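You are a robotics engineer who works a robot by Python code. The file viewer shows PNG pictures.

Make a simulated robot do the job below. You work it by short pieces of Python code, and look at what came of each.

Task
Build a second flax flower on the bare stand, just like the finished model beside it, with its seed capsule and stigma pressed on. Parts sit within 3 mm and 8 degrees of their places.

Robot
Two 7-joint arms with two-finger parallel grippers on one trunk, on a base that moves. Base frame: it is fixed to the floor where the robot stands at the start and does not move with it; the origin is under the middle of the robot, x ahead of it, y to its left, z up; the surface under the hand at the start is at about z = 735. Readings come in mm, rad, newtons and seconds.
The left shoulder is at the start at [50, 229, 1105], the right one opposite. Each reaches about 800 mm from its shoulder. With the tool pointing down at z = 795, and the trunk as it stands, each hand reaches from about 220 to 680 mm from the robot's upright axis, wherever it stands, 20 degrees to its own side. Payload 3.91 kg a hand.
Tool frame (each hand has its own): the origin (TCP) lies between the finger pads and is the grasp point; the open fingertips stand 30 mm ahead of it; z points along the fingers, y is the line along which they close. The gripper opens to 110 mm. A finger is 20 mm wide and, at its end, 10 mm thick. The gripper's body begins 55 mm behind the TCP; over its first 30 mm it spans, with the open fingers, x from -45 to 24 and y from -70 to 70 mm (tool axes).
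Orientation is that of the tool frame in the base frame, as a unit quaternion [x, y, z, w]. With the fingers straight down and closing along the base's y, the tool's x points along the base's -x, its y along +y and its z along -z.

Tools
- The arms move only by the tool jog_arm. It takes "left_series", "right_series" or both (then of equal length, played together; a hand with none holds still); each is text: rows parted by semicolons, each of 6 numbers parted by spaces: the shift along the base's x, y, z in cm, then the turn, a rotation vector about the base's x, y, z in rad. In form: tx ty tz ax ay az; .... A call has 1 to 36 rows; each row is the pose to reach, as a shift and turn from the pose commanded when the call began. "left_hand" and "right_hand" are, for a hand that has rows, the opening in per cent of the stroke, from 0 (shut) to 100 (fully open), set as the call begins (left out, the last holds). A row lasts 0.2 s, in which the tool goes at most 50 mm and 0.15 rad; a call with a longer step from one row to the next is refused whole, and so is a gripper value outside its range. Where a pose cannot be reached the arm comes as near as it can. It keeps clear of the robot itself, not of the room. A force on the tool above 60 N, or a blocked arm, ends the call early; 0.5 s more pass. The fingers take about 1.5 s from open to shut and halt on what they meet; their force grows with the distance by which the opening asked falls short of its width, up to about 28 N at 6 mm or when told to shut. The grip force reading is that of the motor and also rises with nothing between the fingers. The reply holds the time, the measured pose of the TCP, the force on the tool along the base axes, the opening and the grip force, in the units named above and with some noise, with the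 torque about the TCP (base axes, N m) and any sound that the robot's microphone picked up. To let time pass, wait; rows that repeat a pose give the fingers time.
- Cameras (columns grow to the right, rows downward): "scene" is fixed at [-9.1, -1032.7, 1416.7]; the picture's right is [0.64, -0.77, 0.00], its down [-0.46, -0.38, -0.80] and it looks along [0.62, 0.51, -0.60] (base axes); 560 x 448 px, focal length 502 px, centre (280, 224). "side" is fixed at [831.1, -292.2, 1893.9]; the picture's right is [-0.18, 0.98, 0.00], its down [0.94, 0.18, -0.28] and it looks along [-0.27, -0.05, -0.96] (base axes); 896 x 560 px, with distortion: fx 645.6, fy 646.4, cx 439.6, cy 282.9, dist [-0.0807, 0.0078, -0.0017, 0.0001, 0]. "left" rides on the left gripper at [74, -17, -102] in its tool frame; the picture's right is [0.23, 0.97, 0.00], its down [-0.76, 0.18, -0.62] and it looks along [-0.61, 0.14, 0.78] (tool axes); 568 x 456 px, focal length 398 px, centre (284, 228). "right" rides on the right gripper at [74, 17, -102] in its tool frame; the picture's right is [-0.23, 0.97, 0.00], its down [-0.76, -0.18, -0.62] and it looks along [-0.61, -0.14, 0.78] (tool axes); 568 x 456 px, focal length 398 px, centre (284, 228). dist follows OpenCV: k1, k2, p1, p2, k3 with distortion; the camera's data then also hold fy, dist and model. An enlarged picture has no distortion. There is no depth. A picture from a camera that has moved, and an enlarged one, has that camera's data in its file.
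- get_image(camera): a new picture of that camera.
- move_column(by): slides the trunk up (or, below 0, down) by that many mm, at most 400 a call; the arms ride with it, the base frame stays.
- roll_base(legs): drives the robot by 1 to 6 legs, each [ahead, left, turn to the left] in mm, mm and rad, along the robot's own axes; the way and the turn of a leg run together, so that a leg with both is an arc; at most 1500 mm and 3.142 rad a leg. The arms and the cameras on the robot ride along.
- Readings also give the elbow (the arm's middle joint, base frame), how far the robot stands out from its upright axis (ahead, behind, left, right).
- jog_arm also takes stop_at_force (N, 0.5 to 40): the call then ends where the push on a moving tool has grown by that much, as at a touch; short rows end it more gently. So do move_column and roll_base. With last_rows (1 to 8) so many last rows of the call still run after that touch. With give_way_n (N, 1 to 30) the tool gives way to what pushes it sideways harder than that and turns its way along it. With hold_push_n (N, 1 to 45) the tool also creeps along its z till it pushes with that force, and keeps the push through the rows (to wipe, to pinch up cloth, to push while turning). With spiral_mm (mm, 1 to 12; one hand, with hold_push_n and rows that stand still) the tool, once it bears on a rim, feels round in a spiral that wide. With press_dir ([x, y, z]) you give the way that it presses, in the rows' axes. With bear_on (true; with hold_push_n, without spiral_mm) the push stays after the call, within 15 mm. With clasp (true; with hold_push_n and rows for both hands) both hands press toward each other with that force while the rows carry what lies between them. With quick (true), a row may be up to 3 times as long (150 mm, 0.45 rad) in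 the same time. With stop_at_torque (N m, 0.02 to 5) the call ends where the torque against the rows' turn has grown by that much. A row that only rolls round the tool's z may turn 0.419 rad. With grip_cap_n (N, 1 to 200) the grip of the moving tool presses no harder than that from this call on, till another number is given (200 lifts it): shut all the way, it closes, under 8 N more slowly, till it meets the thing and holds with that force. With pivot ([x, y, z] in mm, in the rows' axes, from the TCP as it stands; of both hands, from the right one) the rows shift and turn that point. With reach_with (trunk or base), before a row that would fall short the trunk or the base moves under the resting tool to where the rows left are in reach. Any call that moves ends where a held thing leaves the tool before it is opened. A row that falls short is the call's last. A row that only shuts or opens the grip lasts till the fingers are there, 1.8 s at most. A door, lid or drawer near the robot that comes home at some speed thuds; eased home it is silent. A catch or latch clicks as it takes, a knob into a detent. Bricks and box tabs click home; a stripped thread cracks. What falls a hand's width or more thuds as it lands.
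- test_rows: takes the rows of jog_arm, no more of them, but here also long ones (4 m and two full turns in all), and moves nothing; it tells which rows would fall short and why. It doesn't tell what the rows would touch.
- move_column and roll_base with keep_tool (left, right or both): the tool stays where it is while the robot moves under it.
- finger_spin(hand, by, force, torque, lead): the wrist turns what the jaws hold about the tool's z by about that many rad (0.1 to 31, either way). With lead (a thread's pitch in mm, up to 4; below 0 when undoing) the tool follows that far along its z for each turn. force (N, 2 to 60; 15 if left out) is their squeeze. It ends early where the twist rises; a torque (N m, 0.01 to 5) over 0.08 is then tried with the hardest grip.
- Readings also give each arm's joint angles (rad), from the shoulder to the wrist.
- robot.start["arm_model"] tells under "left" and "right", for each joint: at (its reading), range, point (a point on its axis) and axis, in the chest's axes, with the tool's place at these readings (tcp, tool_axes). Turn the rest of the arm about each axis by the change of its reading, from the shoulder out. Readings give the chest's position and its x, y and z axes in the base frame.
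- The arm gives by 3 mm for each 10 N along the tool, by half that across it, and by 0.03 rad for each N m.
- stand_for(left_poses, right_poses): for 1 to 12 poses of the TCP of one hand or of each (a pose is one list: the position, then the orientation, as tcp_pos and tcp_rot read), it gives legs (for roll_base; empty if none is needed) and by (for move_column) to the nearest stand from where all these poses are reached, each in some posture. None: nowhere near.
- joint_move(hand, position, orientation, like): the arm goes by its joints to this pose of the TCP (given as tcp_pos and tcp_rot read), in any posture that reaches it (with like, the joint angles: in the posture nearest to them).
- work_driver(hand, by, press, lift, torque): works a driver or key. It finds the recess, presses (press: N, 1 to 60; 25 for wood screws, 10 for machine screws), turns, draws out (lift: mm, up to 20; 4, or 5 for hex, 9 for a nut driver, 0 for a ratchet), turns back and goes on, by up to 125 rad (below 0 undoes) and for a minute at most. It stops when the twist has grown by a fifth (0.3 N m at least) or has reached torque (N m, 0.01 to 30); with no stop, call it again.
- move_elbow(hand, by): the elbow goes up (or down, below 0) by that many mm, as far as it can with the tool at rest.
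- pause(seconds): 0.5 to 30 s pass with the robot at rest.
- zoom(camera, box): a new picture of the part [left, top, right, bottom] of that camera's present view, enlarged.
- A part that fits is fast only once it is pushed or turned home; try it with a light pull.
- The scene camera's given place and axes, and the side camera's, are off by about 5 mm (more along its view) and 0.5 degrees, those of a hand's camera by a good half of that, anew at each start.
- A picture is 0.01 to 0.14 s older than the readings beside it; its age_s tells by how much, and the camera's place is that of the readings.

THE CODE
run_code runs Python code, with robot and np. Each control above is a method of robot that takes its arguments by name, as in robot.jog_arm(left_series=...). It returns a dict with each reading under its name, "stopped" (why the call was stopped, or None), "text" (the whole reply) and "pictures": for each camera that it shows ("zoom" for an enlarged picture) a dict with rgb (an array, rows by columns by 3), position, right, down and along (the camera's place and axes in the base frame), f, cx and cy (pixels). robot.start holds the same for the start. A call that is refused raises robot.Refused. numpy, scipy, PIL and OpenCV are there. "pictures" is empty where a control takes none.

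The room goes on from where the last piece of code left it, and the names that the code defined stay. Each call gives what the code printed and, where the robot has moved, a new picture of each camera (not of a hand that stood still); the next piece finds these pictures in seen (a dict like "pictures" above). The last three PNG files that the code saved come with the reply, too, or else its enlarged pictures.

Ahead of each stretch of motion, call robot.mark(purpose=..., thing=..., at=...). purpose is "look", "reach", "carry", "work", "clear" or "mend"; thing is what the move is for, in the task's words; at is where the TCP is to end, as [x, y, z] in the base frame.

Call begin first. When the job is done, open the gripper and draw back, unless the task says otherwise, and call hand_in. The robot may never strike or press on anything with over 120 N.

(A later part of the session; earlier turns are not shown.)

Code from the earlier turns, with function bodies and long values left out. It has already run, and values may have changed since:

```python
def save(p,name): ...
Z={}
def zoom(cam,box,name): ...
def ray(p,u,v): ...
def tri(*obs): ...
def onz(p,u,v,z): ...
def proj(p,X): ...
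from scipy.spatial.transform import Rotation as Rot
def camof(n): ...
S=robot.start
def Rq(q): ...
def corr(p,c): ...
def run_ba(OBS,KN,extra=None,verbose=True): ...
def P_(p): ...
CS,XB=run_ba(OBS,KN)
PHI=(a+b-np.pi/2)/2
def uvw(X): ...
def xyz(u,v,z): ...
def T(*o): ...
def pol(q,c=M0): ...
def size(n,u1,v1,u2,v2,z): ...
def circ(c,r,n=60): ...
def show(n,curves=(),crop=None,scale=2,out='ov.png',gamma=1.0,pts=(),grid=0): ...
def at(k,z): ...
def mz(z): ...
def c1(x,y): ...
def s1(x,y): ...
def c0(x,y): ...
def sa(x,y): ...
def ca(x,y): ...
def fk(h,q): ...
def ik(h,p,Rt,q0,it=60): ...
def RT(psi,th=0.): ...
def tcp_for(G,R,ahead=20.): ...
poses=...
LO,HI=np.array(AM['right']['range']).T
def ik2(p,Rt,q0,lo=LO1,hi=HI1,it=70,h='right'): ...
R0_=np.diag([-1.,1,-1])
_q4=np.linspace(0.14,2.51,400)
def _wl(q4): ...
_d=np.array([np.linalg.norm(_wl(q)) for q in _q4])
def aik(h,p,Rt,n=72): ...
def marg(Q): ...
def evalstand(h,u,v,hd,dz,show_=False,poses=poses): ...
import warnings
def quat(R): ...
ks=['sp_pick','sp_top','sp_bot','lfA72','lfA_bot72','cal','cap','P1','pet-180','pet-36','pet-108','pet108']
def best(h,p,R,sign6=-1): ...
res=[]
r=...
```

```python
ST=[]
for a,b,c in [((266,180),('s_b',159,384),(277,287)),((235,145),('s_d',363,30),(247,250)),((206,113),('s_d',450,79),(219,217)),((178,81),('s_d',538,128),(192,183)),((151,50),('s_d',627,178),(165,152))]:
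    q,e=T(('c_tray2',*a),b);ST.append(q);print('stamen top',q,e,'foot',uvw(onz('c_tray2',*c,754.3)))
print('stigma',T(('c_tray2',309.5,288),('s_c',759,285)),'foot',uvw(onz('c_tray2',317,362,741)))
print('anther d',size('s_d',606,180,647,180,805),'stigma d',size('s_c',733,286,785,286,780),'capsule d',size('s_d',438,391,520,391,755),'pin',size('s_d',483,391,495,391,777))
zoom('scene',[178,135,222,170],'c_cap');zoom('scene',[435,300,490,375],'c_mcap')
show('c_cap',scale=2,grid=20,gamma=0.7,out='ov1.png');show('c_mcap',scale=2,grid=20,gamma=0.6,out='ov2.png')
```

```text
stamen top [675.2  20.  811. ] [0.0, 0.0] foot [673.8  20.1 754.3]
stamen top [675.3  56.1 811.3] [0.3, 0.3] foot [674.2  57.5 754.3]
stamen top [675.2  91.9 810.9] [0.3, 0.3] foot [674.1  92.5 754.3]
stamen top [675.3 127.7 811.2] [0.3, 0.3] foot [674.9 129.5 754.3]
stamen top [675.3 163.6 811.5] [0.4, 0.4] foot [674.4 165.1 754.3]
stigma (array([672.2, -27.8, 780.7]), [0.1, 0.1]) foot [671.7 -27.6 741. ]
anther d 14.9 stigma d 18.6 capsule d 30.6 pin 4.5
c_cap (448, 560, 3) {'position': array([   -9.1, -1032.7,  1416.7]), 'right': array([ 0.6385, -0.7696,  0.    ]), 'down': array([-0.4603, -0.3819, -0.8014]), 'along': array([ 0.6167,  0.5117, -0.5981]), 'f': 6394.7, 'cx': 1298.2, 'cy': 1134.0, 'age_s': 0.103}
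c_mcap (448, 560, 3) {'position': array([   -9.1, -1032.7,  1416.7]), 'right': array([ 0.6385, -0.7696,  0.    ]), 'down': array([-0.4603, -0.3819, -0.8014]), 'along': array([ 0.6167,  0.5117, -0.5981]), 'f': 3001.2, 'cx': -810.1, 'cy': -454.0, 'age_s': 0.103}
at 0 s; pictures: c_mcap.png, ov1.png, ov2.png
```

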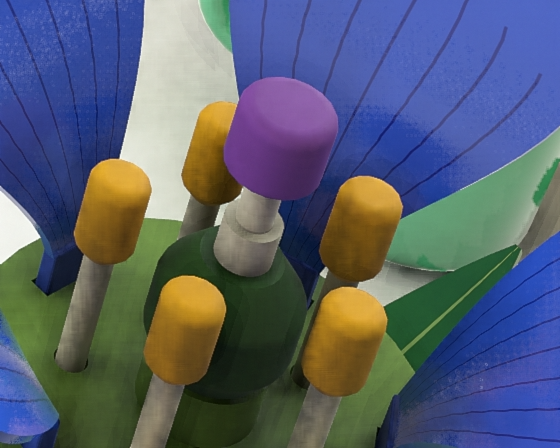

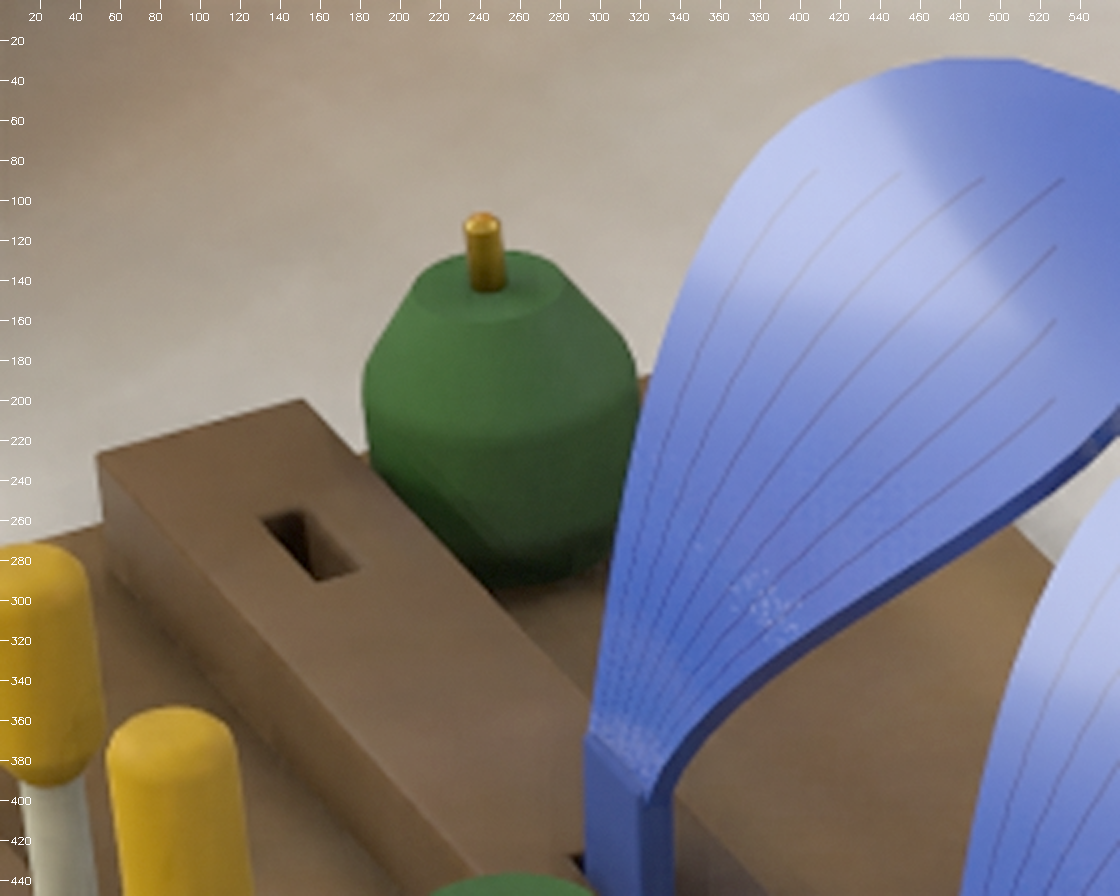

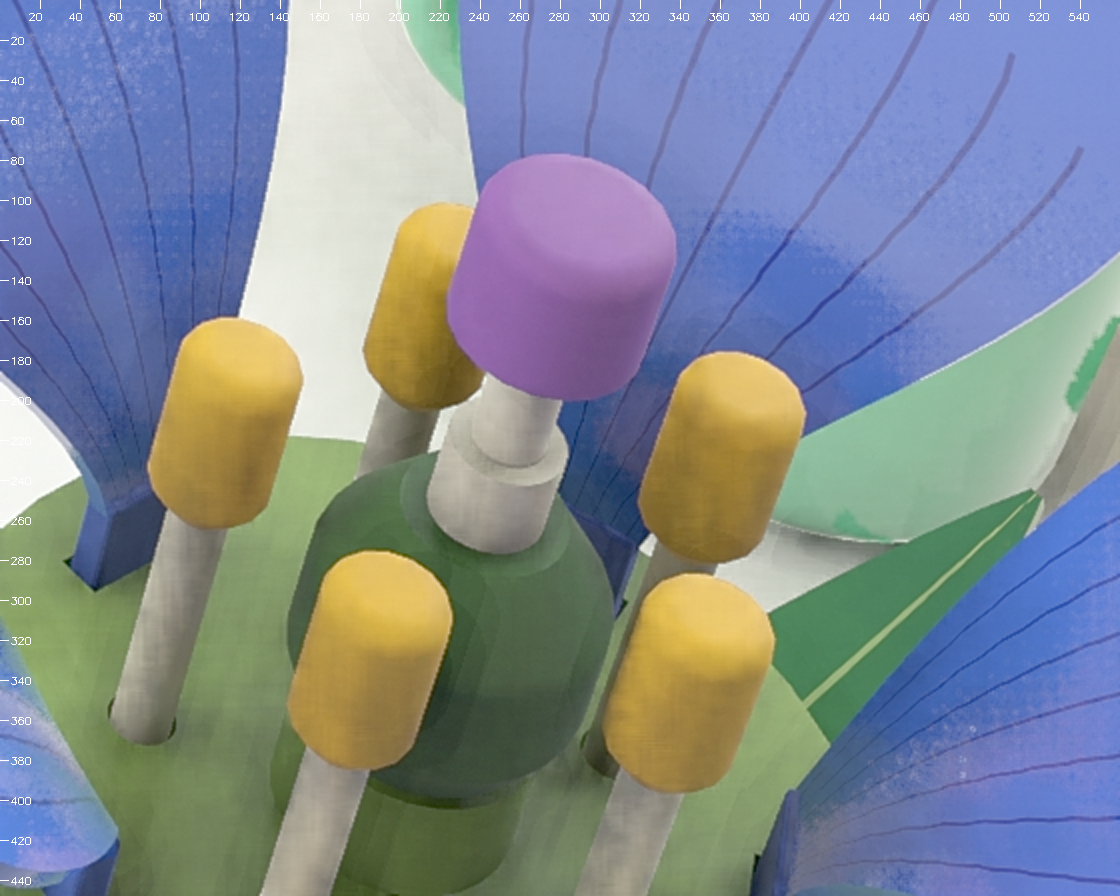

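```python
def cyl(u,v,r,z0,z1,st=2.):
    t=np.arange(0,2*np.pi,st/max(r,st));P=[]
    for z in np.r_[np.arange(z0,z1,st),z1]: P.append(np.c_[u+r*np.cos(t),v+r*np.sin(t),np.full(len(t),z)])
    for rr in np.arange(0,r,st*1.5): P.append(np.c_[u+rr*np.cos(t),v+rr*np.sin(t),np.full(len(t),z1)])
    return np.concatenate(P)
def slab(u0,u1,v0,v1,z,st=3.):
    a,b=np.meshgrid(np.linspace(u0,u1,int((u1-u0)/st)+2),np.linspace(v0,v1,int((v1-v0)/st)+2));return np.c_[a.ravel(),b.ravel(),np.full(a.size,z)]
PP=np.array([[0,0,7],[0,26,7],[3,36,9.5],[7.5,44,14],[14.5,52,24],[21.5,59,29],[30,65,33],[38,70,33],[46,74,29],[53,77,21],[60,80,9],[63,81,2]],float)
def petal_pts():
    s=np.linspace(0,len(PP)-1,60);P=[]
    for x in s:
        r,z,w=[np.interp(x,np.arange(len(PP)),PP[:,i]) for i in range(3)]
        for y in np.linspace(-w,w,max(3,int(w))): P+=[[r,y,z],[r+2.5,y,z-2]]
    return np.array(P)
def leaf_pts(L,w,z0,z1,r0):
    P=[]
    for s in np.linspace(0,1,40):
        hw=w*np.sin(np.pi*(0.08+0.92*s)**0.8)
        for y in np.linspace(-hw,hw,9): P.append([r0+(L-r0)*s,y,z0+(z1-z0)*s])
    return np.array(P)
def place(P,u,v,z,az): return Rot.from_euler('z',az,degrees=True).apply(P)+[u,v,z]
OB={'tray':slab(510,810,-215,185,741,6),'rack':slab(723,747,-205,175,754.3),'srack':slab(667,683,8,176,754.3),
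'sp1':cyl(711.4,-10.3,10,741,771),'sp2':cyl(712,38,10,741,771),'stig':cyl(672.2,-27.8,9,741,781),'cap':np.r_[cyl(763.4,158.9,15,741,762),cyl(763.4,158.9,8,762,778)],
'disc':np.r_[cyl(574.6,-12.4,47.4,741,761),cyl(574.6,-12.4,12,761,775)],
'calhub':cyl(574.8,109.9,12,741,761),'sepals':np.concatenate([place(leaf_pts(72,13,5,12,11),574.8,109.9,741,a) for a in (36,108,180,-108,-36)]),
'lf1':cyl(544.8,-91.3,10,741,767),'lf2':cyl(604.5,-91.1,10,741,767),'bl1':place(leaf_pts(105,14,6,44,9),544.8,-91.3,741,-90),'bl2':place(leaf_pts(105,14,6,44,9),604.5,-91.1,741,-90),
'P0':place(Rot.from_euler('y',51,degrees=True).apply(petal_pts()),624,-145,743.4,-2.5),
'pegs':np.r_[cyl(665,-185.5,4,741,754),cyl(670,-77,4,741,752),cyl(665,-131,4,741,754)],'book':slab(630,850,211,330,828,8)}
for i,q in enumerate(ST): OB['st%d'%i]=np.r_[cyl(q[0],q[1],7,788,811),cyl(q[0],q[1],3,754,788)]
for i,v in enumerate((-175.3,-95.3,-15.2,64.9)): OB['P%d'%(i+1)]=place(petal_pts(),735,v,741,0)
def gboxes(g):
    B=[]
    for s in (-1,1):
        B+=[('tip',[0,s*(g/2+5),17.5],[10,5,12.5]),('fing',[0,s*(g/2+7.5),-17],[10.5,7.5,22]),('fbase',[0,s*(g/2+8.5),-47],[12,8.5,8])]
    return B+[('body',[0,0,-85],[24,66,30]),('motor',[-34,0,-80],[11,20,25]),('cam',[84,-19,-115],[24,22,24]),('brk',[50,-10,-130],[30,12,10]),('wrist',[0,0,-175],[44,44,60])]
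Rtab=Rot.from_euler('z',PHI).as_matrix()
def clear(G,psi,th,g,skip=(),ob=None,ahead=20.,n=4):
    ob=OB if ob is None else ob
    R=Rtab.T@RT(psi,th);p=np.asarray(G,float)-ahead*R[:,2];out=[]
    for k,P in ob.items():
        if k in skip: continue
        L=(P-p)@R
        out.append(min((round(float(np.linalg.norm(np.maximum(np.abs(L-c)-h,0),axis=1).min()),1),k,nm) for nm,c,h in gboxes(g)))
    return sorted(out)[:n]
for ps in (-90,-60,-45,-20,0,20,30,45,60): print('sp1',ps,clear((711.4,-10.3,763),ps,40,30,('sp1',)))
for ps in (-90,-75,-60,-45,0,45,60,75,90): print('sp2',ps,clear((712,38,763),ps,40,30,('sp2','sp1')))
for ps in (-90,-108,-126,-144): print('lf1',ps,clear((544.8,-91.3,759),ps,40,30,('lf1',)))
OBR={'rod':cyl(601,-486,4,758,937.3),'base':cyl(601,-486,65,735,758,4)}
for th in (30,35,40,45): print('rod',th,clear((601,-486,780),0,th,20,ob=OBR),clear((601,-486,780),0,th,20,ob={'r':cyl(601,-486,4,820,937)}))
```

```text
sp1 -90 [(0.0, 'P3', 'fing'), (0.0, 'P4', 'body'), (0.0, 'rack', 'tip'), (0.0, 'st0', 'fbase')]
sp1 -60 [(0.0, 'P3', 'tip'), (0.0, 'rack', 'tip'), (0.0, 'st0', 'fbase'), (0.0, 'st1', 'body')]
sp1 -45 [(0.0, 'rack', 'tip'), (0.0, 'st1', 'body'), (1.1, 'stig', 'fing'), (1.8, 'P3', 'tip')]
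sp1 -20 [(0.0, 'rack', 'tip'), (0.0, 'st0', 'fbase'), (0.0, 'st1', 'body'), (0.0, 'stig', 'fing')]
sp1 0 [(0.0, 'st0', 'fbase'), (1.1, 'stig', 'fing'), (4.1, 'rack', 'tip'), (6.2, 'disc', 'cam')]
sp1 20 [(0.0, 'rack', 'tip'), (3.9, 'st0', 'fing'), (4.2, 'P3', 'tip'), (7.9, 'tray', 'tip')]
sp1 30 [(0.0, 'rack', 'tip'), (1.3, 'P3', 'tip'), (7.1, 'stig', 'fing'), (7.4, 'st0', 'fing')]
sp1 45 [(0.0, 'P3', 'tip'), (0.0, 'rack', 'tip'), (1.8, 'stig', 'fing'), (8.0, 'tray', 'tip')]
sp1 60 [(0.0, 'P3', 'tip'), (0.0, 'rack', 'tip'), (0.0, 'stig', 'fing'), (7.9, 'tray', 'tip')]
sp2 -90 [(0.0, 'P4', 'body'), (0.0, 'rack', 'tip'), (0.0, 'st1', 'fing'), (0.0, 'st2', 'body')]
sp2 -75 [(0.0, 'P4', 'fing'), (0.0, 'rack', 'tip'), (0.0, 'st1', 'fing'), (0.0, 'st2', 'body')]
sp2 -60 [(0.0, 'rack', 'tip'), (0.0, 'st1', 'fbase'), (0.0, 'st2', 'body'), (2.9, 'P4', 'fing')]
sp2 -45 [(0.0, 'rack', 'tip'), (0.0, 'st1', 'fbase'), (0.0, 'st2', 'body'), (1.8, 'st0', 'fing')]
sp2 0 [(0.0, 'st0', 'fbase'), (0.0, 'st1', 'fbase'), (3.7, 'rack', 'tip'), (7.6, 'disc', 'cam')]
sp2 45 [(0.0, 'rack', 'tip'), (0.0, 'st0', 'fbase'), (1.8, 'st1', 'fing'), (6.3, 'srack', 'tip')]
sp2 60 [(0.0, 'rack', 'tip'), (0.0, 'st0', 'fbase'), (4.2, 'srack', 'tip'), (4.6, 'st1', 'fing')]
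sp2 75 [(0.0, 'rack', 'tip'), (0.0, 'st0', 'fing'), (3.0, 'P3', 'body'), (3.4, 'srack', 'tip')]
sp2 90 [(0.0, 'P2', 'cam'), (0.0, 'P3', 'body'), (0.0, 'rack', 'tip'), (0.0, 'st0', 'fing')]
lf1 -90 [(3.9, 'tray', 'tip'), (9.6, 'bl1', 'tip'), (12.4, 'disc', 'fing'), (21.3, 'lf2', 'fing')]
lf1 -108 [(3.9, 'tray', 'tip'), (5.4, 'bl1', 'tip'), (16.7, 'lf2', 'fing'), (17.2, 'disc', 'fing')]
lf1 -126 [(2.0, 'bl1', 'tip'), (3.9, 'tray', 'tip'), (12.2, 'lf2', 'fing'), (12.4, 'st1', 'cam')]
lf1 -144 [(0.0, 'bl1', 'tip'), (0.0, 'st0', 'cam'), (0.6, 'st1', 'cam'), (4.0, 'tray', 'tip')]
rod 30 [(0.0, 'rod', 'motor'), (8.3, 'base', 'tip')] [(0.0, 'r', 'motor')]
rod 35 [(2.3, 'rod', 'motor'), (8.1, 'base', 'tip')] [(2.3, 'r', 'motor')]
rod 40 [(6.0, 'rod', 'tip'), (7.9, 'base', 'tip')] [(9.8, 'r', 'motor')]
rod 45 [(6.0, 'rod', 'tip'), (7.9, 'base', 'tip')] [(17.3, 'r', 'fing')]
at 0 s; pictures: none, as the robot has not moved
```

```python
for nm,c,sk in (('sp1',(711.4,-10.3),('sp1',)),('sp2',(712,38),('sp1','sp2'))):
    out=[]
    for ps in range(-90,91,5):
        for th in (36,40,45):
            r=clear((*c,770.5),ps,th,27,sk,n=2);out.append((r[0][0],ps,th,r))
    out.sort(reverse=True)
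    for o in out[:6]: print(nm,o)
print('vertical sp2',[(ps,clear((712,38,767),ps,0,27,('sp1','sp2'),n=2)) for ps in (0,30,60,90)])
```

```text
sp1 (4.4, 20, 40, [(4.4, 'P3', 'tip'), (4.8, 'rack', 'tip')])
sp1 (4.4, 20, 36, [(4.4, 'P3', 'tip'), (5.3, 'rack', 'tip')])
sp1 (4.1, 20, 45, [(4.1, 'rack', 'tip'), (4.6, 'P3', 'tip')])
sp1 (3.2, 15, 45, [(3.2, 'st0', 'fing'), (5.5, 'rack', 'tip')])
sp1 (3.2, 15, 40, [(3.2, 'st0', 'fing'), (6.0, 'P3', 'tip')])
sp1 (3.2, 15, 36, [(3.2, 'st0', 'fing'), (6.0, 'P3', 'tip')])
sp2 (0.9, 90, 36, [(0.9, 'P2', 'cam'), (1.3, 'st0', 'fing')])
sp2 (0.3, -35, 40, [(0.3, 'st1', 'fing'), (0.4, 'st0', 'fing')])
sp2 (0.3, -35, 36, [(0.3, 'st1', 'fing'), (0.4, 'st0', 'fing')])
sp2 (0.2, 35, 45, [(0.2, 'st0', 'fing'), (0.4, 'st1', 'fing')])
sp2 (0.2, 35, 40, [(0.2, 'st0', 'fing'), (0.4, 'st1', 'fing')])
sp2 (0.2, 35, 36, [(0.2, 'st0', 'fing'), (0.4, 'st1', 'fing')])
vertical sp2 [(0, [(2.9, 'rack', 'tip'), (13.0, 'P4', 'tip')]), (30, [(2.7, 'rack', 'tip'), (6.5, 'st1', 'fing')]), (60, [(2.7, 'rack', 'tip'), (4.6, 'srack', 'tip')]), (90, [(2.7, 'rack', 'tip'), (3.1, 'P4', 'fing')])]
at 0 s; pictures: none, as the robot has not moved
```

```python
poses={'sp_pick':((711,-10,770),20,38),'sp_top':((601,-486,985),-20,38),'sp_bot':((601,-486,788),-20,38),
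'lfA':((545,-91,760),-108,40),'lfA_up':((545,-91,860),-108,40),'lfA_top':((601,-486,975),36,40),'lfA_bot':((601,-486,807),36,40),
'sp2':((712,38,767),0,0),'lfB':((605,-91,762),0,0),'cal':((575,110,760),0,0),'disc':((575,-12,772),0,0),'cap':((763,159,757),0,0),'st5':((675,164,803),0,0),'P4':((770,65,812),0,0),'P1':((770,-175,812),0,0),'P0':((695,-148,765),0,-15),'P0pl':((657,-527,985),-36,36),'rodhi':((601,-486,1030),0,0)}
for az in (36,108,-180,-108,-36): poses['pet%d'%az]=((601+70*np.cos(np.radians(az)),-486+70*np.sin(np.radians(az)),1000),az,0)
res=[]
for u in (180,200,220):
    for v in (-420,-380,-340,-300):
      for hd in (-30,-20,-10,0):
        for dz in (0,40,80):
            o=evalstand('left',u,v,hd,dz,poses=poses);a=np.array(list(o.values()))
            res.append((round(float(np.minimum(a,0.5).clip(-0.5).sum()),2),u,v,hd,dz,{k:round(float(x),2) for k,x in o.items() if x<0.3}))
res.sort(key=lambda r:-r[0])
for r in res[:10]: print(r)
np.set_printoptions(suppress=True,linewidth=200)
evalstand('left',*res[0][1:5],True,poses=poses)
print(robot.test_rows(right_series='-4 5 -8 0 0 0; -8 10 -16 0 0 0; -12 15 -24 0 0 0')['text'])
```

```text
(10.73, 180, -340, -20, 80, {'lfA_top': 0.25, 'lfA_bot': 0.25})
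(10.57, 200, -340, -20, 80, {'lfA_top': 0.23, 'lfA_bot': 0.24})
(10.55, 180, -300, -30, 80, {'lfA_bot': 0.3})
(10.53, 200, -380, -20, 80, {'sp_top': 0.28, 'lfA_top': 0.29, 'lfA_bot': 0.27})
(10.35, 180, -380, -20, 80, {'cap': 0.17})
(10.34, 220, -340, -20, 80, {'lfA_top': 0.21, 'lfA_bot': 0.22})
(10.32, 180, -380, -20, 40, {})
(10.32, 220, -380, -10, 80, {'lfA_top': 0.18, 'lfA_bot': 0.17})
(10.3, 180, -300, -20, 80, {'lfA_top': 0.17, 'lfA_bot': 0.17})
(10.29, 180, -340, -20, 40, {'lfA_top': 0.27, 'lfA_bot': 0.25})
sp_pick 0.62 (array([-0.29,  0.45,  0.29,  1.9 ,  0.12, -1.16,  0.65, 38.6 ]), array([296.5,   9.5, 913.9]))
sp_top 0.45 (array([  1.68,   0.29,  -1.79,   2.06,   0.93,  -1.51,   1.85, 101.14]), array([ 612.2, -179.8, 1215.1]))
sp_bot 0.62 (array([ 1.13,  0.26, -1.88,  1.77,  0.37, -1.39,  1.82, 85.34]), array([ 583. , -176.5, 1050.1]))
lfA 0.62 (array([-0.53,  0.86,  0.25,  1.73,  1.61, -1.39, -1.73, 75.1 ]), array([ 307.3,  110.7, 1004.3]))
lfA_up 0.48 (array([-0.68,  0.93,  0.54,  1.97,  1.73, -1.52, -1.54, 73.26]), array([ 301.4,  131. , 1036.6]))
lfA_top 0.25 (array([  1.86,  -0.15,  -2.02,   1.54,   1.53,  -1.69,   2.59, 122.15]), array([ 559.2, -302.1, 1264.6]))
lfA_bot 0.25 (array([ 1.3 , -0.15, -2.  ,  1.29,  1.01, -1.72,  2.57, 98.77]), array([ 556.8, -301.7, 1097. ]))
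sp2 0.54 (array([ 0.04,  1.  , -0.06,  1.41,  1.01, -1.47,  0.24, 68.36]), array([ 419.3,   93.6, 1017.5]))
lfB 0.53 (array([-0.19,  1.  , -0.17,  1.97,  0.9 , -1.47,  0.77, 72.24]), array([ 381.2,  105.5, 1013.2]))
cal 0.5 (array([-0.65,  0.79,  0.6 ,  1.73,  0.95, -1.48,  0.06, 69.75]), array([ 276.8,  112.1, 1008.5]))
disc 0.51 (array([-0.61,  0.95,  0.29,  2.01,  0.95, -1.44,  0.55, 76.53]), array([ 313.5,  127.9, 1031.3]))
cap 0.61 (array([ 0.49,  0.96, -0.17,  0.67,  0.94, -1.38, -0.29, 58.69]), array([ 487.2,   60.4, 1035.1]))
st5 0.5 (array([-0.28,  1.06,  0.39,  1.3 ,  1.08, -1.51, -0.08, 69.25]), array([ 378.4,  123.3, 1040.7]))
P4 0.5 (array([ 0.41,  1.07, -0.33,  1.15,  1.11, -1.5 ,  0.12, 69.49]), array([ 471.5,   84.5, 1052.2]))
P1 0.64 (array([  1.39,   0.93,  -1.83,   1.39,   1.53,  -1.15,   0.83, 104.55]), array([ 570.8,   14.2, 1144.2]))
P0 0.6 (array([  1.26,   0.97,  -1.83,   1.39,   1.68,  -1.23,   0.73, 107.32]), array([ 558.7,   26.3, 1121.8]))
P0pl 0.68 (array([ 1.63,  0.34, -1.74,  1.84,  0.97, -1.23,  1.36, 97.84]), array([ 614.8, -162.9, 1200.7]))
rodhi 0.63 (array([  1.96,   0.23,  -1.88,   1.58,   1.95,  -1.36,   1.6 , 113.99]), array([ 591.6, -190.6, 1295.2]))
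pet36 0.64 (array([  1.88,   0.35,  -1.92,   1.54,   1.88,  -1.35,   2.08, 111.46]), array([ 603.7, -155.3, 1270.2]))
pet108 0.36 (array([ 1.65,  0.48, -1.58,  1.89,  1.64, -1.58, -2.64, 92.08]), array([ 614.5, -120.8, 1206.5]))
pet-180 0.62 (array([  1.85,   0.22,  -1.78,   1.79,   1.81,  -1.37,  -1.27, 107.32]), array([ 600.1, -198.6, 1265. ]))
pet-108 0.45 (array([ 1.7 ,  0.05, -1.65,  1.39,  1.71, -1.52, -0.2 , 97.98]), array([ 593.1, -252.5, 1222.7]))
pet-36 0.51 (array([  1.72,   0.11,  -1.72,   1.22,   1.75,  -1.5 ,   0.81, 100.74]), array([ 599.4, -232.7, 1227.3]))
right hand would fall short: row 3 (row 3: joint 4 at its end (1 is at the shoulder); short by 46.0 mm and 0.0 rad; the last pose is in reach with the trunk moved by 50.0 mm; with reach_with the robot looks for a place from which the rows are in reach)
at 0 s; pictures: scene, side
```

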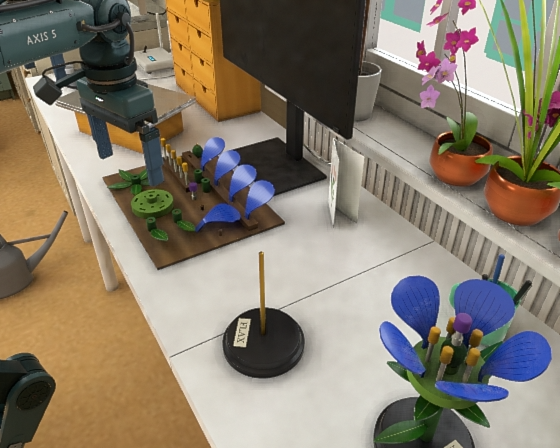

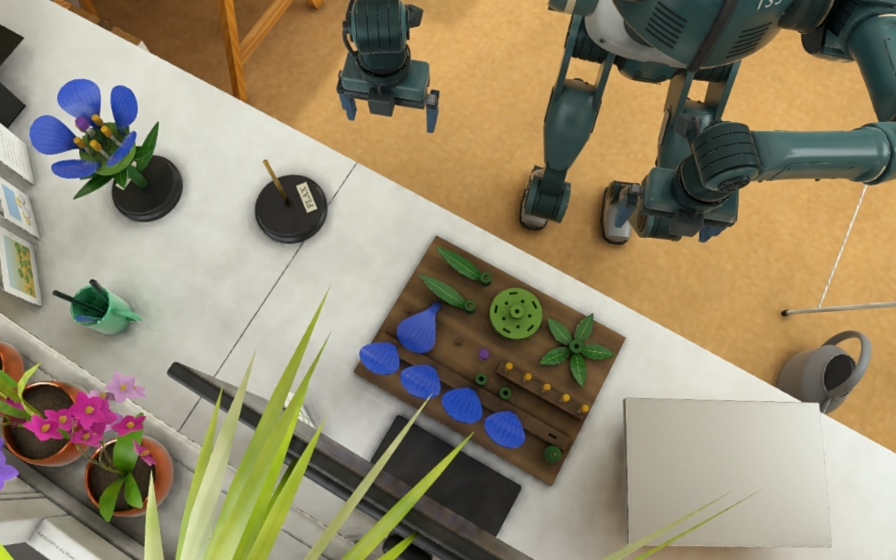

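```python
from scipy.spatial.transform import Slerp
LAST={'r':S}
def cur(h='left'):
    r=LAST['r'];return np.array(r[h+'_tcp_pos'],float),Rq(r[h+'_tcp_rot'])
def path_rows(wps,h='left',step=40.,astep=0.125,blend=25.,start=None,ease=True):
    """wps: list of (pos,R). Returns poses along a corner-rounded path."""
    p0,R0=start if start is not None else cur(h)
    Ps=[p0]+[np.asarray(w[0],float) for w in wps];Rs=[R0]+[w[1] for w in wps]
    dp=[];dr=[]
    for i in range(len(wps)):
        L=np.linalg.norm(Ps[i+1]-Ps[i]);rv=Rot.from_matrix(Rs[i+1]@Rs[i].T).as_rotvec()
        sp=wps[i][2] if len(wps[i])>2 else step
        n=max(L/sp,np.linalg.norm(rv)/astep,0.3);m=int(np.ceil(n*20))
        for k in range(1,m+1):
            dp.append(Ps[i]+(Ps[i+1]-Ps[i])*k/m);dr.append(Rot.from_rotvec(rv*k/m).as_matrix()@Rs[i])
    dp=np.array([p0]+dp);dr=np.array([R0]+dr)
    w=int(blend)
    if w>1:
        pad=lambda A:np.concatenate([np.repeat(A[:1],w-1,0),A,np.repeat(A[-1:],w-1,0)])
        sm=lambda A:np.array([pad(A)[i:i+w].mean(0) for i in range(len(A)+w-1)])
        dp=sm(dp);dr=sm(dr)
    n=int(np.ceil((len(dp)-1)/20));idx=np.round(np.linspace(0,len(dp)-1,n+1)).astype(int)[1:]
    return [(dp[i],Rot.from_matrix(dr[i]).as_matrix()) for i in idx]
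def series(poses_,h='left',start=None):
    p0,R0=start if start is not None else cur(h)
    return '; '.join(' '.join('%.4f'%x for x in np.r_[(p-p0)/10,Rot.from_matrix(R@R0.T).as_rotvec()]) for p,R in poses_)
pr,Rr=cur('right')
for tgt in ([150,-380,720],[160,-400,740],[140,-450,800]):
    rows=path_rows([([230,-440,930],Rr),(tgt,Rr)],'right')
    print(tgt,len(rows),robot.test_rows(right_series=series(rows,'right'))['text'])
print(xyz(190,-355,0),np.degrees(PHI)-20)
```

```text
[150, -380, 720] 12 every row is in reach
[160, -400, 740] 11 every row is in reach
[140, -450, 800] 10 every row is in reach
[  63.06410618 -397.67815946    0.        ] -39.145218558319144
at 0 s; pictures: scene, side
```

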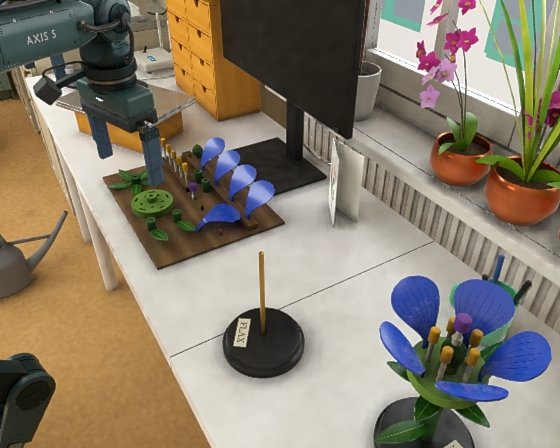

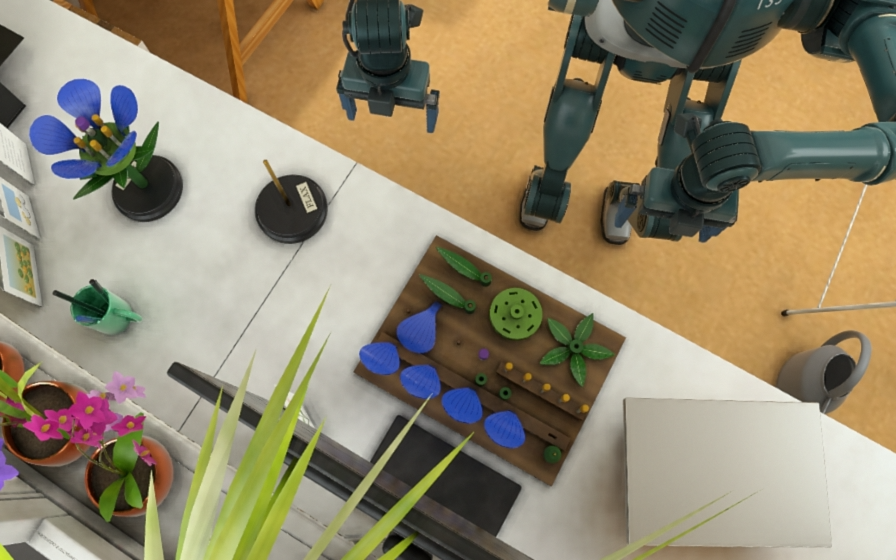

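```python
def brief(r,h='left'):
    print('t',r['clock'],'stopped',r['stopped'],'tcp',uvw(r[h+'_tcp_pos']),'F',r[h+'_contact_force'],'gap',r[h+'_finger_gap'],'grip',r[h+'_grasp_force'],'q',np.round(r[h+'_joint angles'],2))
robot.mark(purpose='clear',thing='idle right hand, out of the way of the flower',at=[150,-380,720])
rows=path_rows([([230,-440,930],Rr),([150,-380,720],Rr)],'right')
r=robot.jog_arm(right_series=series(rows,'right'));LAST['r']=r;print(r['text'])
if not r['stopped']:
    robot.mark(purpose='reach',thing='stand between the parts tray and the bare stand',at=[391,-716,1135])
    r=robot.move_column(by=60);LAST['r']=r;brief(r)
    x,y,hd=r['robot x, y, heading'];th=np.radians(-39.15)-hd
    d=Rot.from_euler('z',-hd).as_matrix()[:2,:2]@np.array([63-x,-398-y])
    A=np.array([[np.sin(th),-(1-np.cos(th))],[1-np.cos(th),np.sin(th)]])/th
    a,l=np.linalg.solve(A,d);print(a,l,th)
    r=robot.roll_base(legs=[[float(a),float(l),float(th)]]);LAST['r']=r;print(r['text'])
```

```text
clock: 2.9
left_tcp_pos: [455.5, -39.9, 1074.8]
left_tcp_rot: [-0.001, 1.0, 0.0, -0.001]
left_contact_force: [-0.1, 0.0, 0.1]
left_ft_torque: [-0.02, 0.0, 0.02]
left_finger_gap: 109.9
left_grasp_force: 0.1
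left_joint angles: [1.88, 0.075, -1.471, 1.288, -1.304, 1.768, -1.885]
left_elbow: [346.5, 233.2, 1201.0]
right_tcp_pos: [153.3, -380.7, 721.0]
right_tcp_rot: [-0.001, 1.0, 0.0, 0.0]
right_contact_force: [0.1, -0.3, 1.2]
right_ft_torque: [-0.01, 0.05, -0.01]
right_finger_gap: 110.1
right_grasp_force: 0.1
right_joint angles: [0.319, 1.761, -1.422, 2.374, 0.726, -0.742, 1.023]
right_elbow: [41.8, -535.8, 1143.0]
right joints allow a turn about the tool's z of: [2.094, -5.585]
trunk travel left (down, up): [-325.0, 178.0]
robot x, y, heading: [0.0, -0.4, -0.003]
stands out: [500.0, 295.0, 295.0, 600.0]
chest position: [0.3, 0.4, 1104.7]
chest axes: [[1.0, 0.0, 0.0], [0.0, 1.0, 0.0], [0.0, 0.0, 1.0]]
t 4.2 stopped None tcp [ 441.8  110.2 1133.7] F [-0.9, -0.2, 0.7] gap 109.9 grip 0.0 q [ 1.88  0.08 -1.48  1.29 -1.3   1.77 -1.89]
196.8755255641964 -360.12784840014126 -0.68029640215578
clock: 8.0
left_tcp_pos: [394.2, -707.7, 1135.2]
left_tcp_rot: [0.333, 0.943, 0.0, 0.0]
left_contact_force: [-0.2, 0.0, 0.0]
left_ft_torque: [-0.02, 0.0, -0.01]
left_finger_gap: 109.9
left_grasp_force: 0.1
left_joint angles: [1.881, 0.075, -1.473, 1.288, -1.302, 1.768, -1.887]
left_elbow: [481.4, -429.3, 1260.9]
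right_tcp_pos: [-54.1, -781.3, 781.2]
right_tcp_rot: [0.333, 0.943, 0.001, 0.0]
right_contact_force: [-0.4, 0.4, 0.3]
right_ft_torque: [0.04, 0.0, 0.02]
right_finger_gap: 110.1
right_grasp_force: 0.1
right_joint angles: [0.335, 1.761, -1.435, 2.375, 0.73, -0.745, 1.018]
right_elbow: [-240.2, -834.0, 1201.3]
trunk travel left (down, up): [-384.0, 119.0]
robot x, y, heading: [67.1, -389.7, -0.674]
stands out: [499.0, 295.0, 295.0, 599.0]
chest position: [66.9, -391.4, 1164.4]
chest axes: [[0.778, -0.6283, 0.0001], [0.6283, 0.778, -0.0003], [0.0001, 0.0003, 1.0]]
at 8 s; pictures: scene, right, left, side
```

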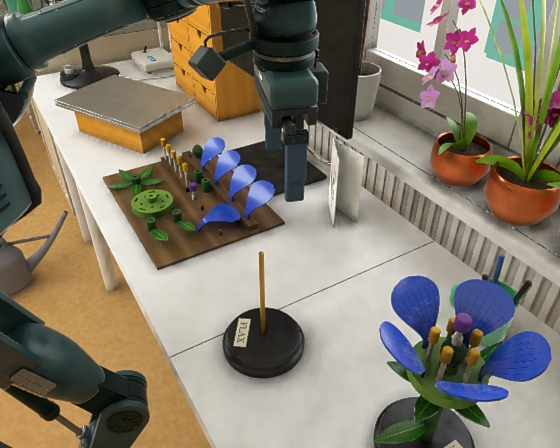

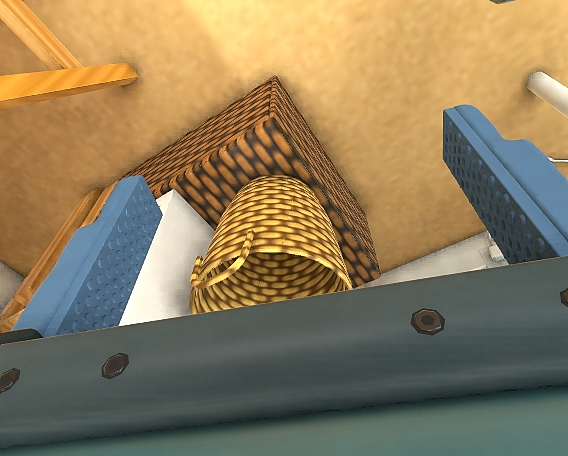

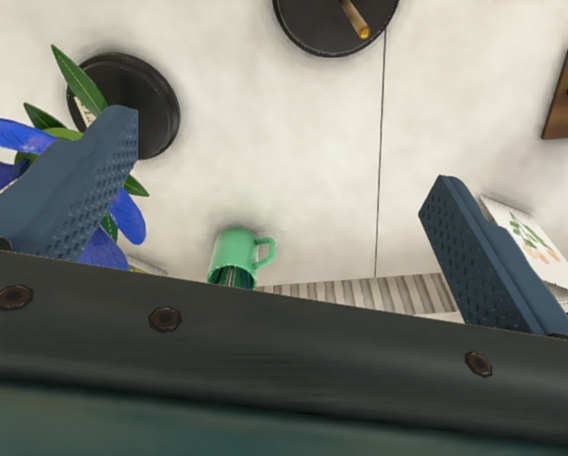

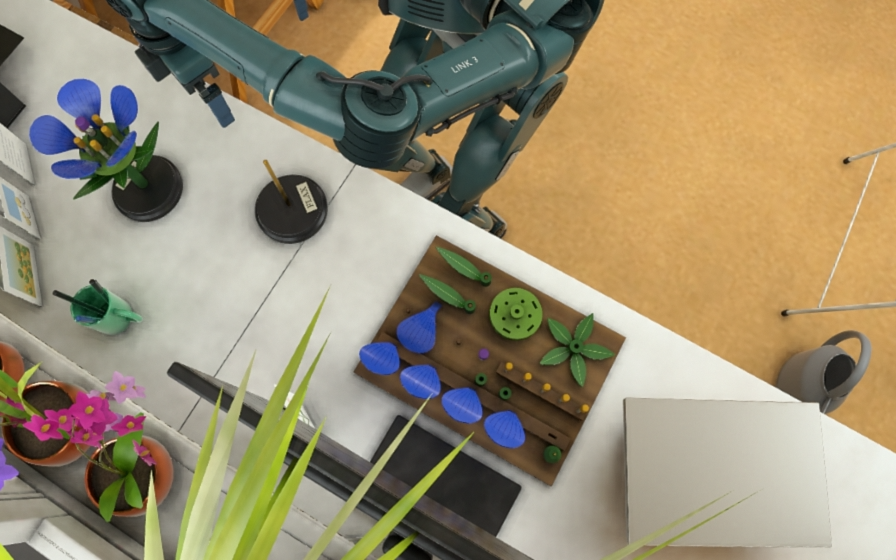

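```python
POSE={}
def zoom(cam,box,name,quiet=True):
    r=robot.zoom(camera=cam,box=[float(b) for b in box]);p=r['pictures']['zoom'];Z[name]=p;POSE[name]=cur()
    return p
def zat(cam,X,name,mag=6.):
    """enlarged picture centred on the world point X"""
    p=robot.get_image(camera=cam)['pictures'][cam];q=corr(p,CS[cam]);h,w=p['rgb'].shape[:2]
    u,v=proj(q,X)
    if cam=='side':
        x=(u-p['cx'])/p['f'];y=(v-p['cy'])/p['f'];k=1-0.0807*(x*x+y*y);u=p['cx']+x*k*p['f'];v=p['cy']+y*k*p['f']
    a,b=w/mag/2,h/mag/2;u=np.clip(u,a,w-a);v=np.clip(v,b,h-b)
    return zoom(cam,[u-a,v-b,u+a,v+b],name)
def tw(L,pose=None):
    p,R=pose if pose is not None else cur();return p+np.asarray(L,float)@R.T
def tips(g,pose=None): return [tw([[-10,s*g/2,-10],[-10,s*g/2,30],[10,s*g/2,30],[10,s*g/2,-10]],pose) for s in (-1,1)]
zat('left',XB['rodtop'],'l_1',3);zat('scene',tw([0,0,0]),'c_1',4);zat('side',tw([0,20,0]),'s_1',5)
show('l_1',pts=[XB['rodtop']],curves=[circ(at('rodtop',758),4)],scale=1.5,grid=50,out='ov1.png')
show('c_1',tips(110),scale=2,grid=20,gamma=0.7,out='ov2.png');show('s_1',tips(110),scale=1.5,grid=50,gamma=0.7,out='ov3.png')
```

```text
at 8 s; pictures: ov1.png, ov2.png, ov3.png
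```

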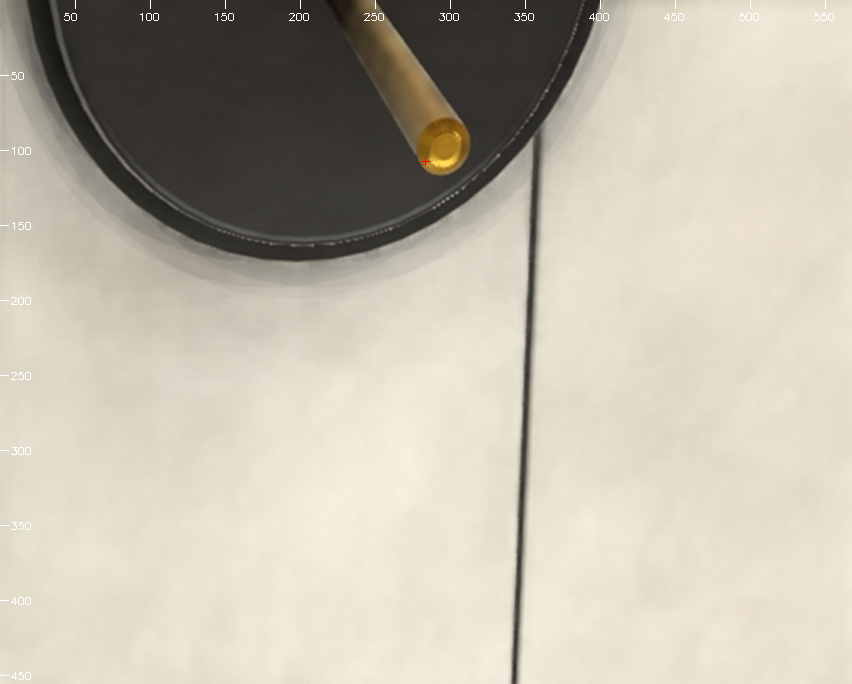

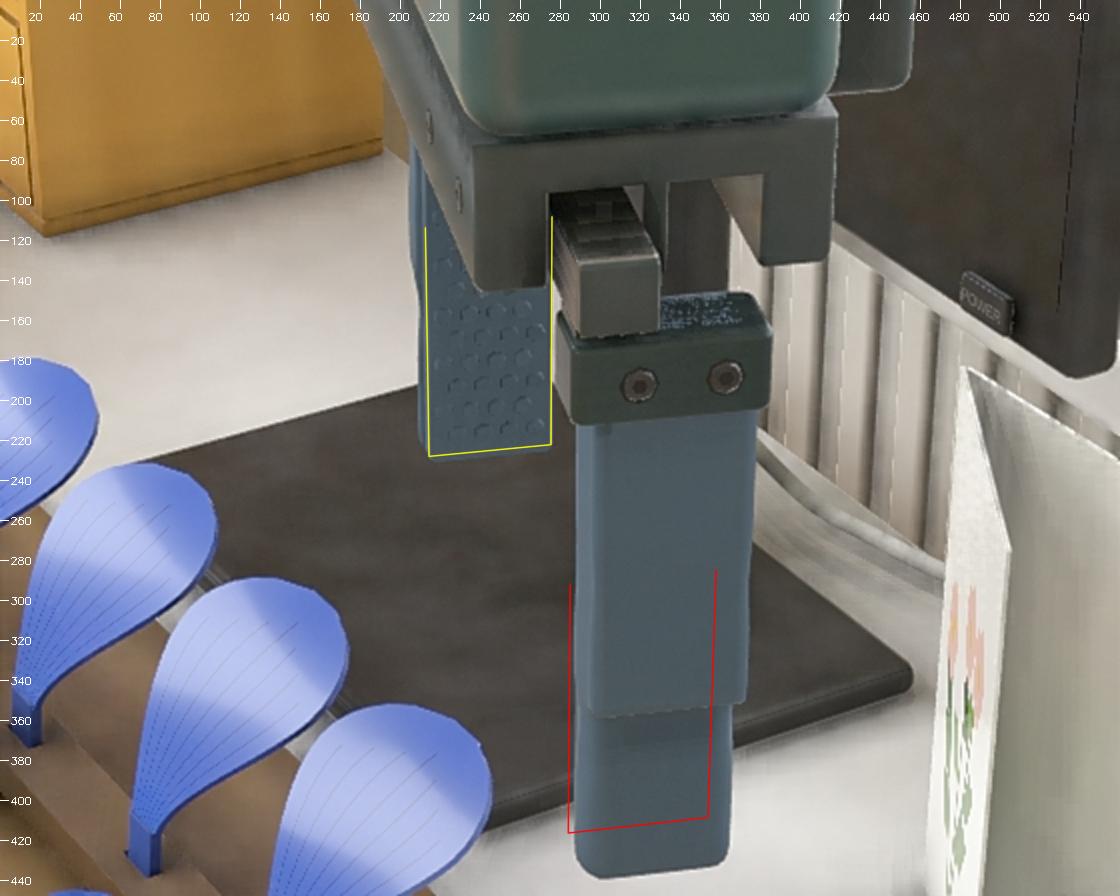

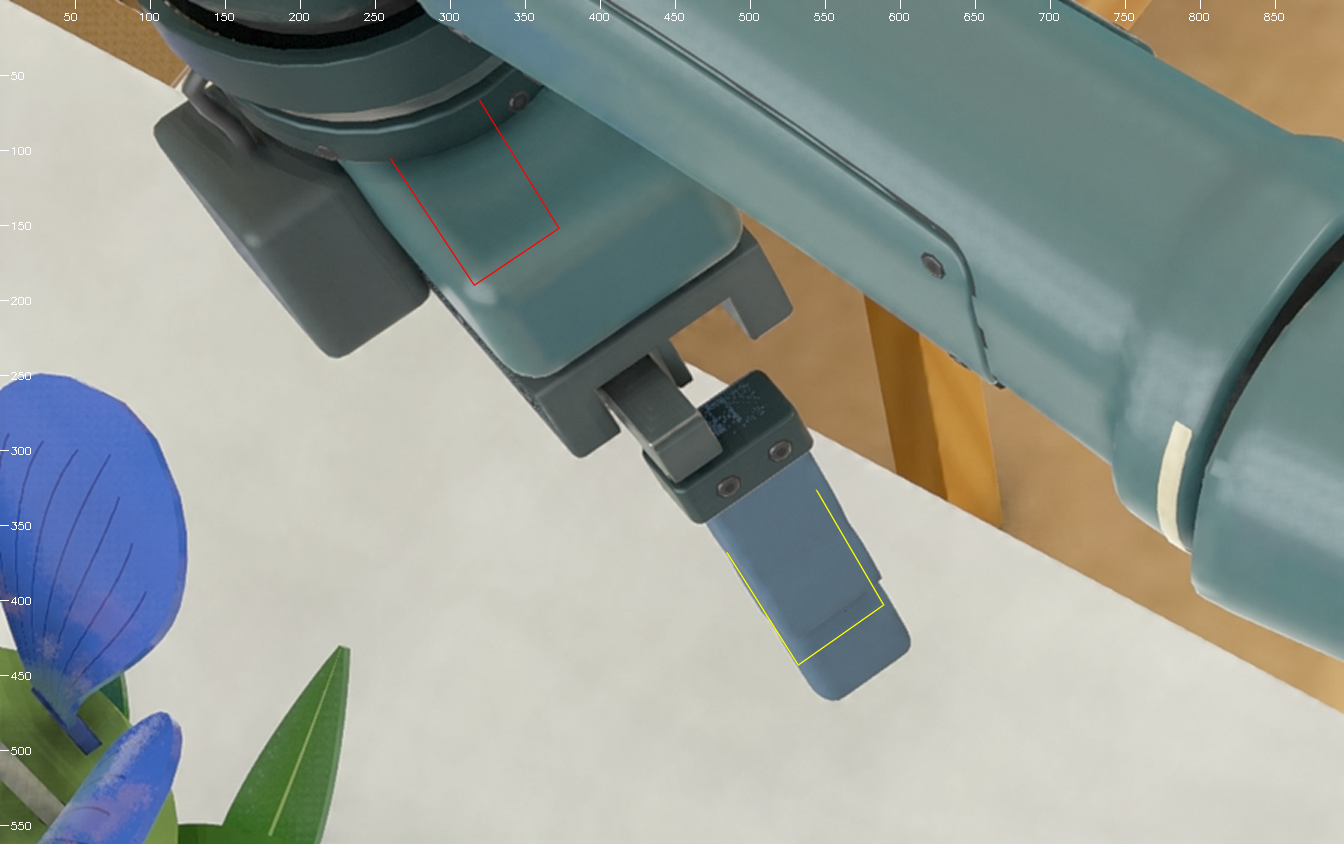

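```python
def chest():
    r=LAST['r'];return np.array(r['chest position']),np.array(r['chest axes']).T
def solve(p,R):
    c,Rc=chest();return best('left',Rc.T@(p-c),Rc.T@R)
c,Rc=chest();qn=np.array(LAST['r']['left_joint angles'])
print('fk check',uvw(Rc@fk('left',qn)[0]+c),uvw(cur()[0]))
for g,ps,th in [((620,-130,1040),10,20),((620,-100,1000),15,25),((640,-100,1040),10,10)]:
    R=RT(ps,th);p=xyz(*g);sc,q,el=solve(p,R);print(g,round(sc,2),q.round(2),uvw(Rc@el+c))
    for t in np.linspace(0,1,7):
        P,RR,_,pt=fk('left',qn+(q[:7]-qn)*t);print('   ',uvw(Rc@P+c),uvw(Rc@(P+30*RR[:,2])+c),uvw(Rc@pt[3]+c))
```

```text
fk check [ 605.6 -539.5 1135.1] [ 604.5 -539.3 1135.2]
(620, -130, 1040) 0.07 [ 0.4   1.44 -0.11  2.44  1.36 -1.79  1.36 76.89] [ 453.1  127.7 1132.2]
    [ 605.6 -539.5 1135.1] [ 605.6 -539.5 1105.1] [ 595. -246. 1261.]
    [ 546.1 -581.  1189.7] [ 529.3 -599.7 1173.4] [ 624.  -181.2 1189.8]
    [ 607.9 -539.5 1302.9] [ 596.1 -566.2 1310.1] [ 621.4 -108.4 1124.3]
    [ 734.  -434.1 1322.9] [ 741.8 -458.9 1338. ] [ 591.3  -33.2 1079.1]
    [ 800.8 -322.5 1234.5] [ 823.4 -342.  1238.1] [ 544.    36.7 1064.4]
    [ 753.9 -228.4 1112.1] [ 776.4 -240.4 1096.4] [ 493.2   92.9 1083.6]
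    [ 620.1 -129.8 1040.2] [ 630.2 -128.1 1012. ] [ 453.1  127.7 1132.2]
(620, -100, 1000) 0.01 [-0.08  1.09  0.33  2.51  0.98 -1.97  1.2  59.51] [ 417.   109.4 1025. ]
    [ 605.6 -539.5 1135.1] [ 605.6 -539.5 1105.1] [ 595. -246. 1261.]
    [ 527.8 -599.  1188.3] [ 510.  -618.3 1173.8] [ 622.7 -199.  1166.9]
    [ 600.8 -553.1 1303.9] [ 589.9 -578.8 1314.8] [ 614.5 -139.4 1078.5]
    [ 746.  -428.  1303.2] [ 757.1 -449.5 1320.9] [ 575.7  -71.3 1012.6]
    [ 813.6 -294.3 1191.2] [ 839.4 -308.9 1195.6] [518.9  -1.7 981. ]
    [ 758. -190. 1065.] [ 782.8 -197.7 1050.1] [460.6  61.1 987.2]
    [ 620.   -99.8 1000.1] [632.3 -96.5 973. ] [ 417.   109.4 1025. ]
(640, -100, 1040) 0.15 [ 0.26  1.42  0.05  2.24  1.49 -1.84  1.17 74.12] [ 448.9  129.1 1126.6]
    [ 605.6 -539.5 1135.1] [ 605.6 -539.5 1105.1] [ 595. -246. 1261.]
    [ 555.6 -584.1 1197. ] [ 538.4 -603.7 1182.2] [ 624.4 -181.9 1183.3]
    [ 647.4 -532.  1309.7] [ 638.1 -558.9 1319.2] [ 619.7 -108.6 1112.4]
    [ 794.9 -403.1 1308.3] [ 807.2 -426.  1323.3] [ 586.   -32.1 1064.6]
    [ 855.6 -271.9 1201.8] [ 880.8 -288.1 1202.5] [ 535.6   39.1 1050.9]
    [ 788.6 -177.6 1086.8] [ 809.8 -187.5 1068. ] [ 484.7   95.5 1073.9]
    [ 640.1  -99.8 1040.2] [ 645.2  -98.9 1010.6] [ 448.9  129.  1126.6]
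at 8 s; pictures: none, as the robot has not moved
```

```python
g=(660,-230,1050);R=RT(5,10);p=xyz(*g);sc,q,el=solve(p,R);print(round(sc,2),q.round(2),uvw(Rc@el+c))
for t in np.linspace(0,1,7):
    P,RR,_,pt=fk('left',qn+(q[:7]-qn)*t);print('   ',uvw(Rc@P+c),uvw(Rc@(P+30*RR[:,2])+c),uvw(Rc@pt[3]+c))
g=(620,-280,1050);R=RT(0,0);p=xyz(*g);sc,q,el=solve(p,R);print(round(sc,2),q.round(2),uvw(Rc@el+c))
for t in np.linspace(0,1,7):
    P,RR,_,pt=fk('left',qn+(q[:7]-qn)*t);print('   ',uvw(Rc@P+c),uvw(Rc@(P+30*RR[:,2])+c),uvw(Rc@pt[3]+c))
robot.mark(purpose='reach',thing='first stem tube',at=list(map(float,p)))
try:
    r=robot.joint_move(hand='left',position=list(map(float,p)),orientation=list(map(float,quat(R))),like=list(map(float,q[:7])));LAST['r']=r;print(r['text'])
except robot.Refused as e: print('refused',e)
```

```text
0.38 [ 2.02  1.11 -1.84  2.13  1.64 -1.56  1.43 95.78] [ 541.3   55.1 1227.9]
    [ 605.6 -539.5 1135.1] [ 605.6 -539.5 1105.1] [ 595. -246. 1261.]
    [ 552.8 -580.8 1171.4] [ 540.7 -595.4 1148.1] [ 606.5 -193.8 1265.2]
    [ 562.6 -598.5 1257. ] [ 549.5 -624.2 1248.9] [ 609.5 -140.2 1265.9]
    [ 654.9 -571.3 1307.5] [ 655.  -601.2 1309.5] [ 604.1  -87.  1262.8]
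    [ 757.2 -487.1 1258.9] [ 773.5 -512.2 1255.9] [ 590.5  -35.6 1255.5]
    [ 767.5 -361.6 1139.1] [ 786.8 -374.8 1120.3] [ 569.3   12.2 1243.8]
    [ 660.1 -229.9 1050.1] [ 665.3 -229.5 1020.6] [ 541.3   55.1 1227.9]
0.42 [ 2.02  0.95 -1.83  2.1   1.85 -1.54  1.46 99.39] [ 566.7   15.9 1244.5]
    [ 605.6 -539.5 1135.1] [ 605.6 -539.5 1105.1] [ 595. -246. 1261.]
    [ 538.1 -586.2 1171.8] [ 524.9 -600.2 1148.8] [ 605.1 -202.  1265.3]
    [ 538.6 -611.2 1258.4] [ 523.6 -636.  1250.9] [ 609.2 -156.8 1267.1]
    [ 626.7 -598.3 1303.7] [ 624.7 -628.2 1305.4] [ 607.1 -111.4 1266.1]
    [ 724.  -531.8 1245.1] [ 737.3 -558.3 1240.2] [ 599.2  -66.9 1262.1]
    [ 727.1 -416.  1123.7] [ 741.9 -431.1 1102.3] [ 585.6  -24.1 1254.9]
    [ 620.1 -279.9 1050.1] [ 620.1 -279.9 1020.1] [ 566.8   15.8 1244.5]
clock: 12.8
left_tcp_pos: [493.1, -467.2, 1048.9]
left_tcp_rot: [0.166, 0.986, 0.0, 0.001]
left_contact_force: [0.6, 0.7, -0.3]
left_ft_torque: [0.01, 0.02, 0.02]
left_finger_gap: 109.9
left_grasp_force: 0.1
left_joint angles: [1.943, 0.956, -1.745, 2.093, 1.82, -1.58, 1.466]
left_elbow: [541.4, -171.0, 1233.7]
right_tcp_pos: [-54.2, -781.7, 781.0]
right_tcp_rot: [0.333, 0.943, 0.001, 0.0]
right_contact_force: [0.3, -0.3, 0.2]
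right_ft_torque: [0.0, 0.0, 0.01]
right_finger_gap: 110.1
right_grasp_force: 0.1
right_joint angles: [0.335, 1.758, -1.436, 2.374, 0.726, -0.745, 1.019]
right_elbow: [-240.2, -834.0, 1201.3]
trunk travel left (down, up): [-384.0, 119.0]
robot x, y, heading: [67.1, -390.0, -0.674]
stands out: [429.0, 295.0, 534.0, 600.0]
chest position: [65.7, -391.6, 1164.9]
chest axes: [[0.7779, -0.6284, 0.0], [0.6284, 0.7779, 0.0], [0.0, 0.0, 1.0]]
at 13 s; pictures: scene, left, side
```

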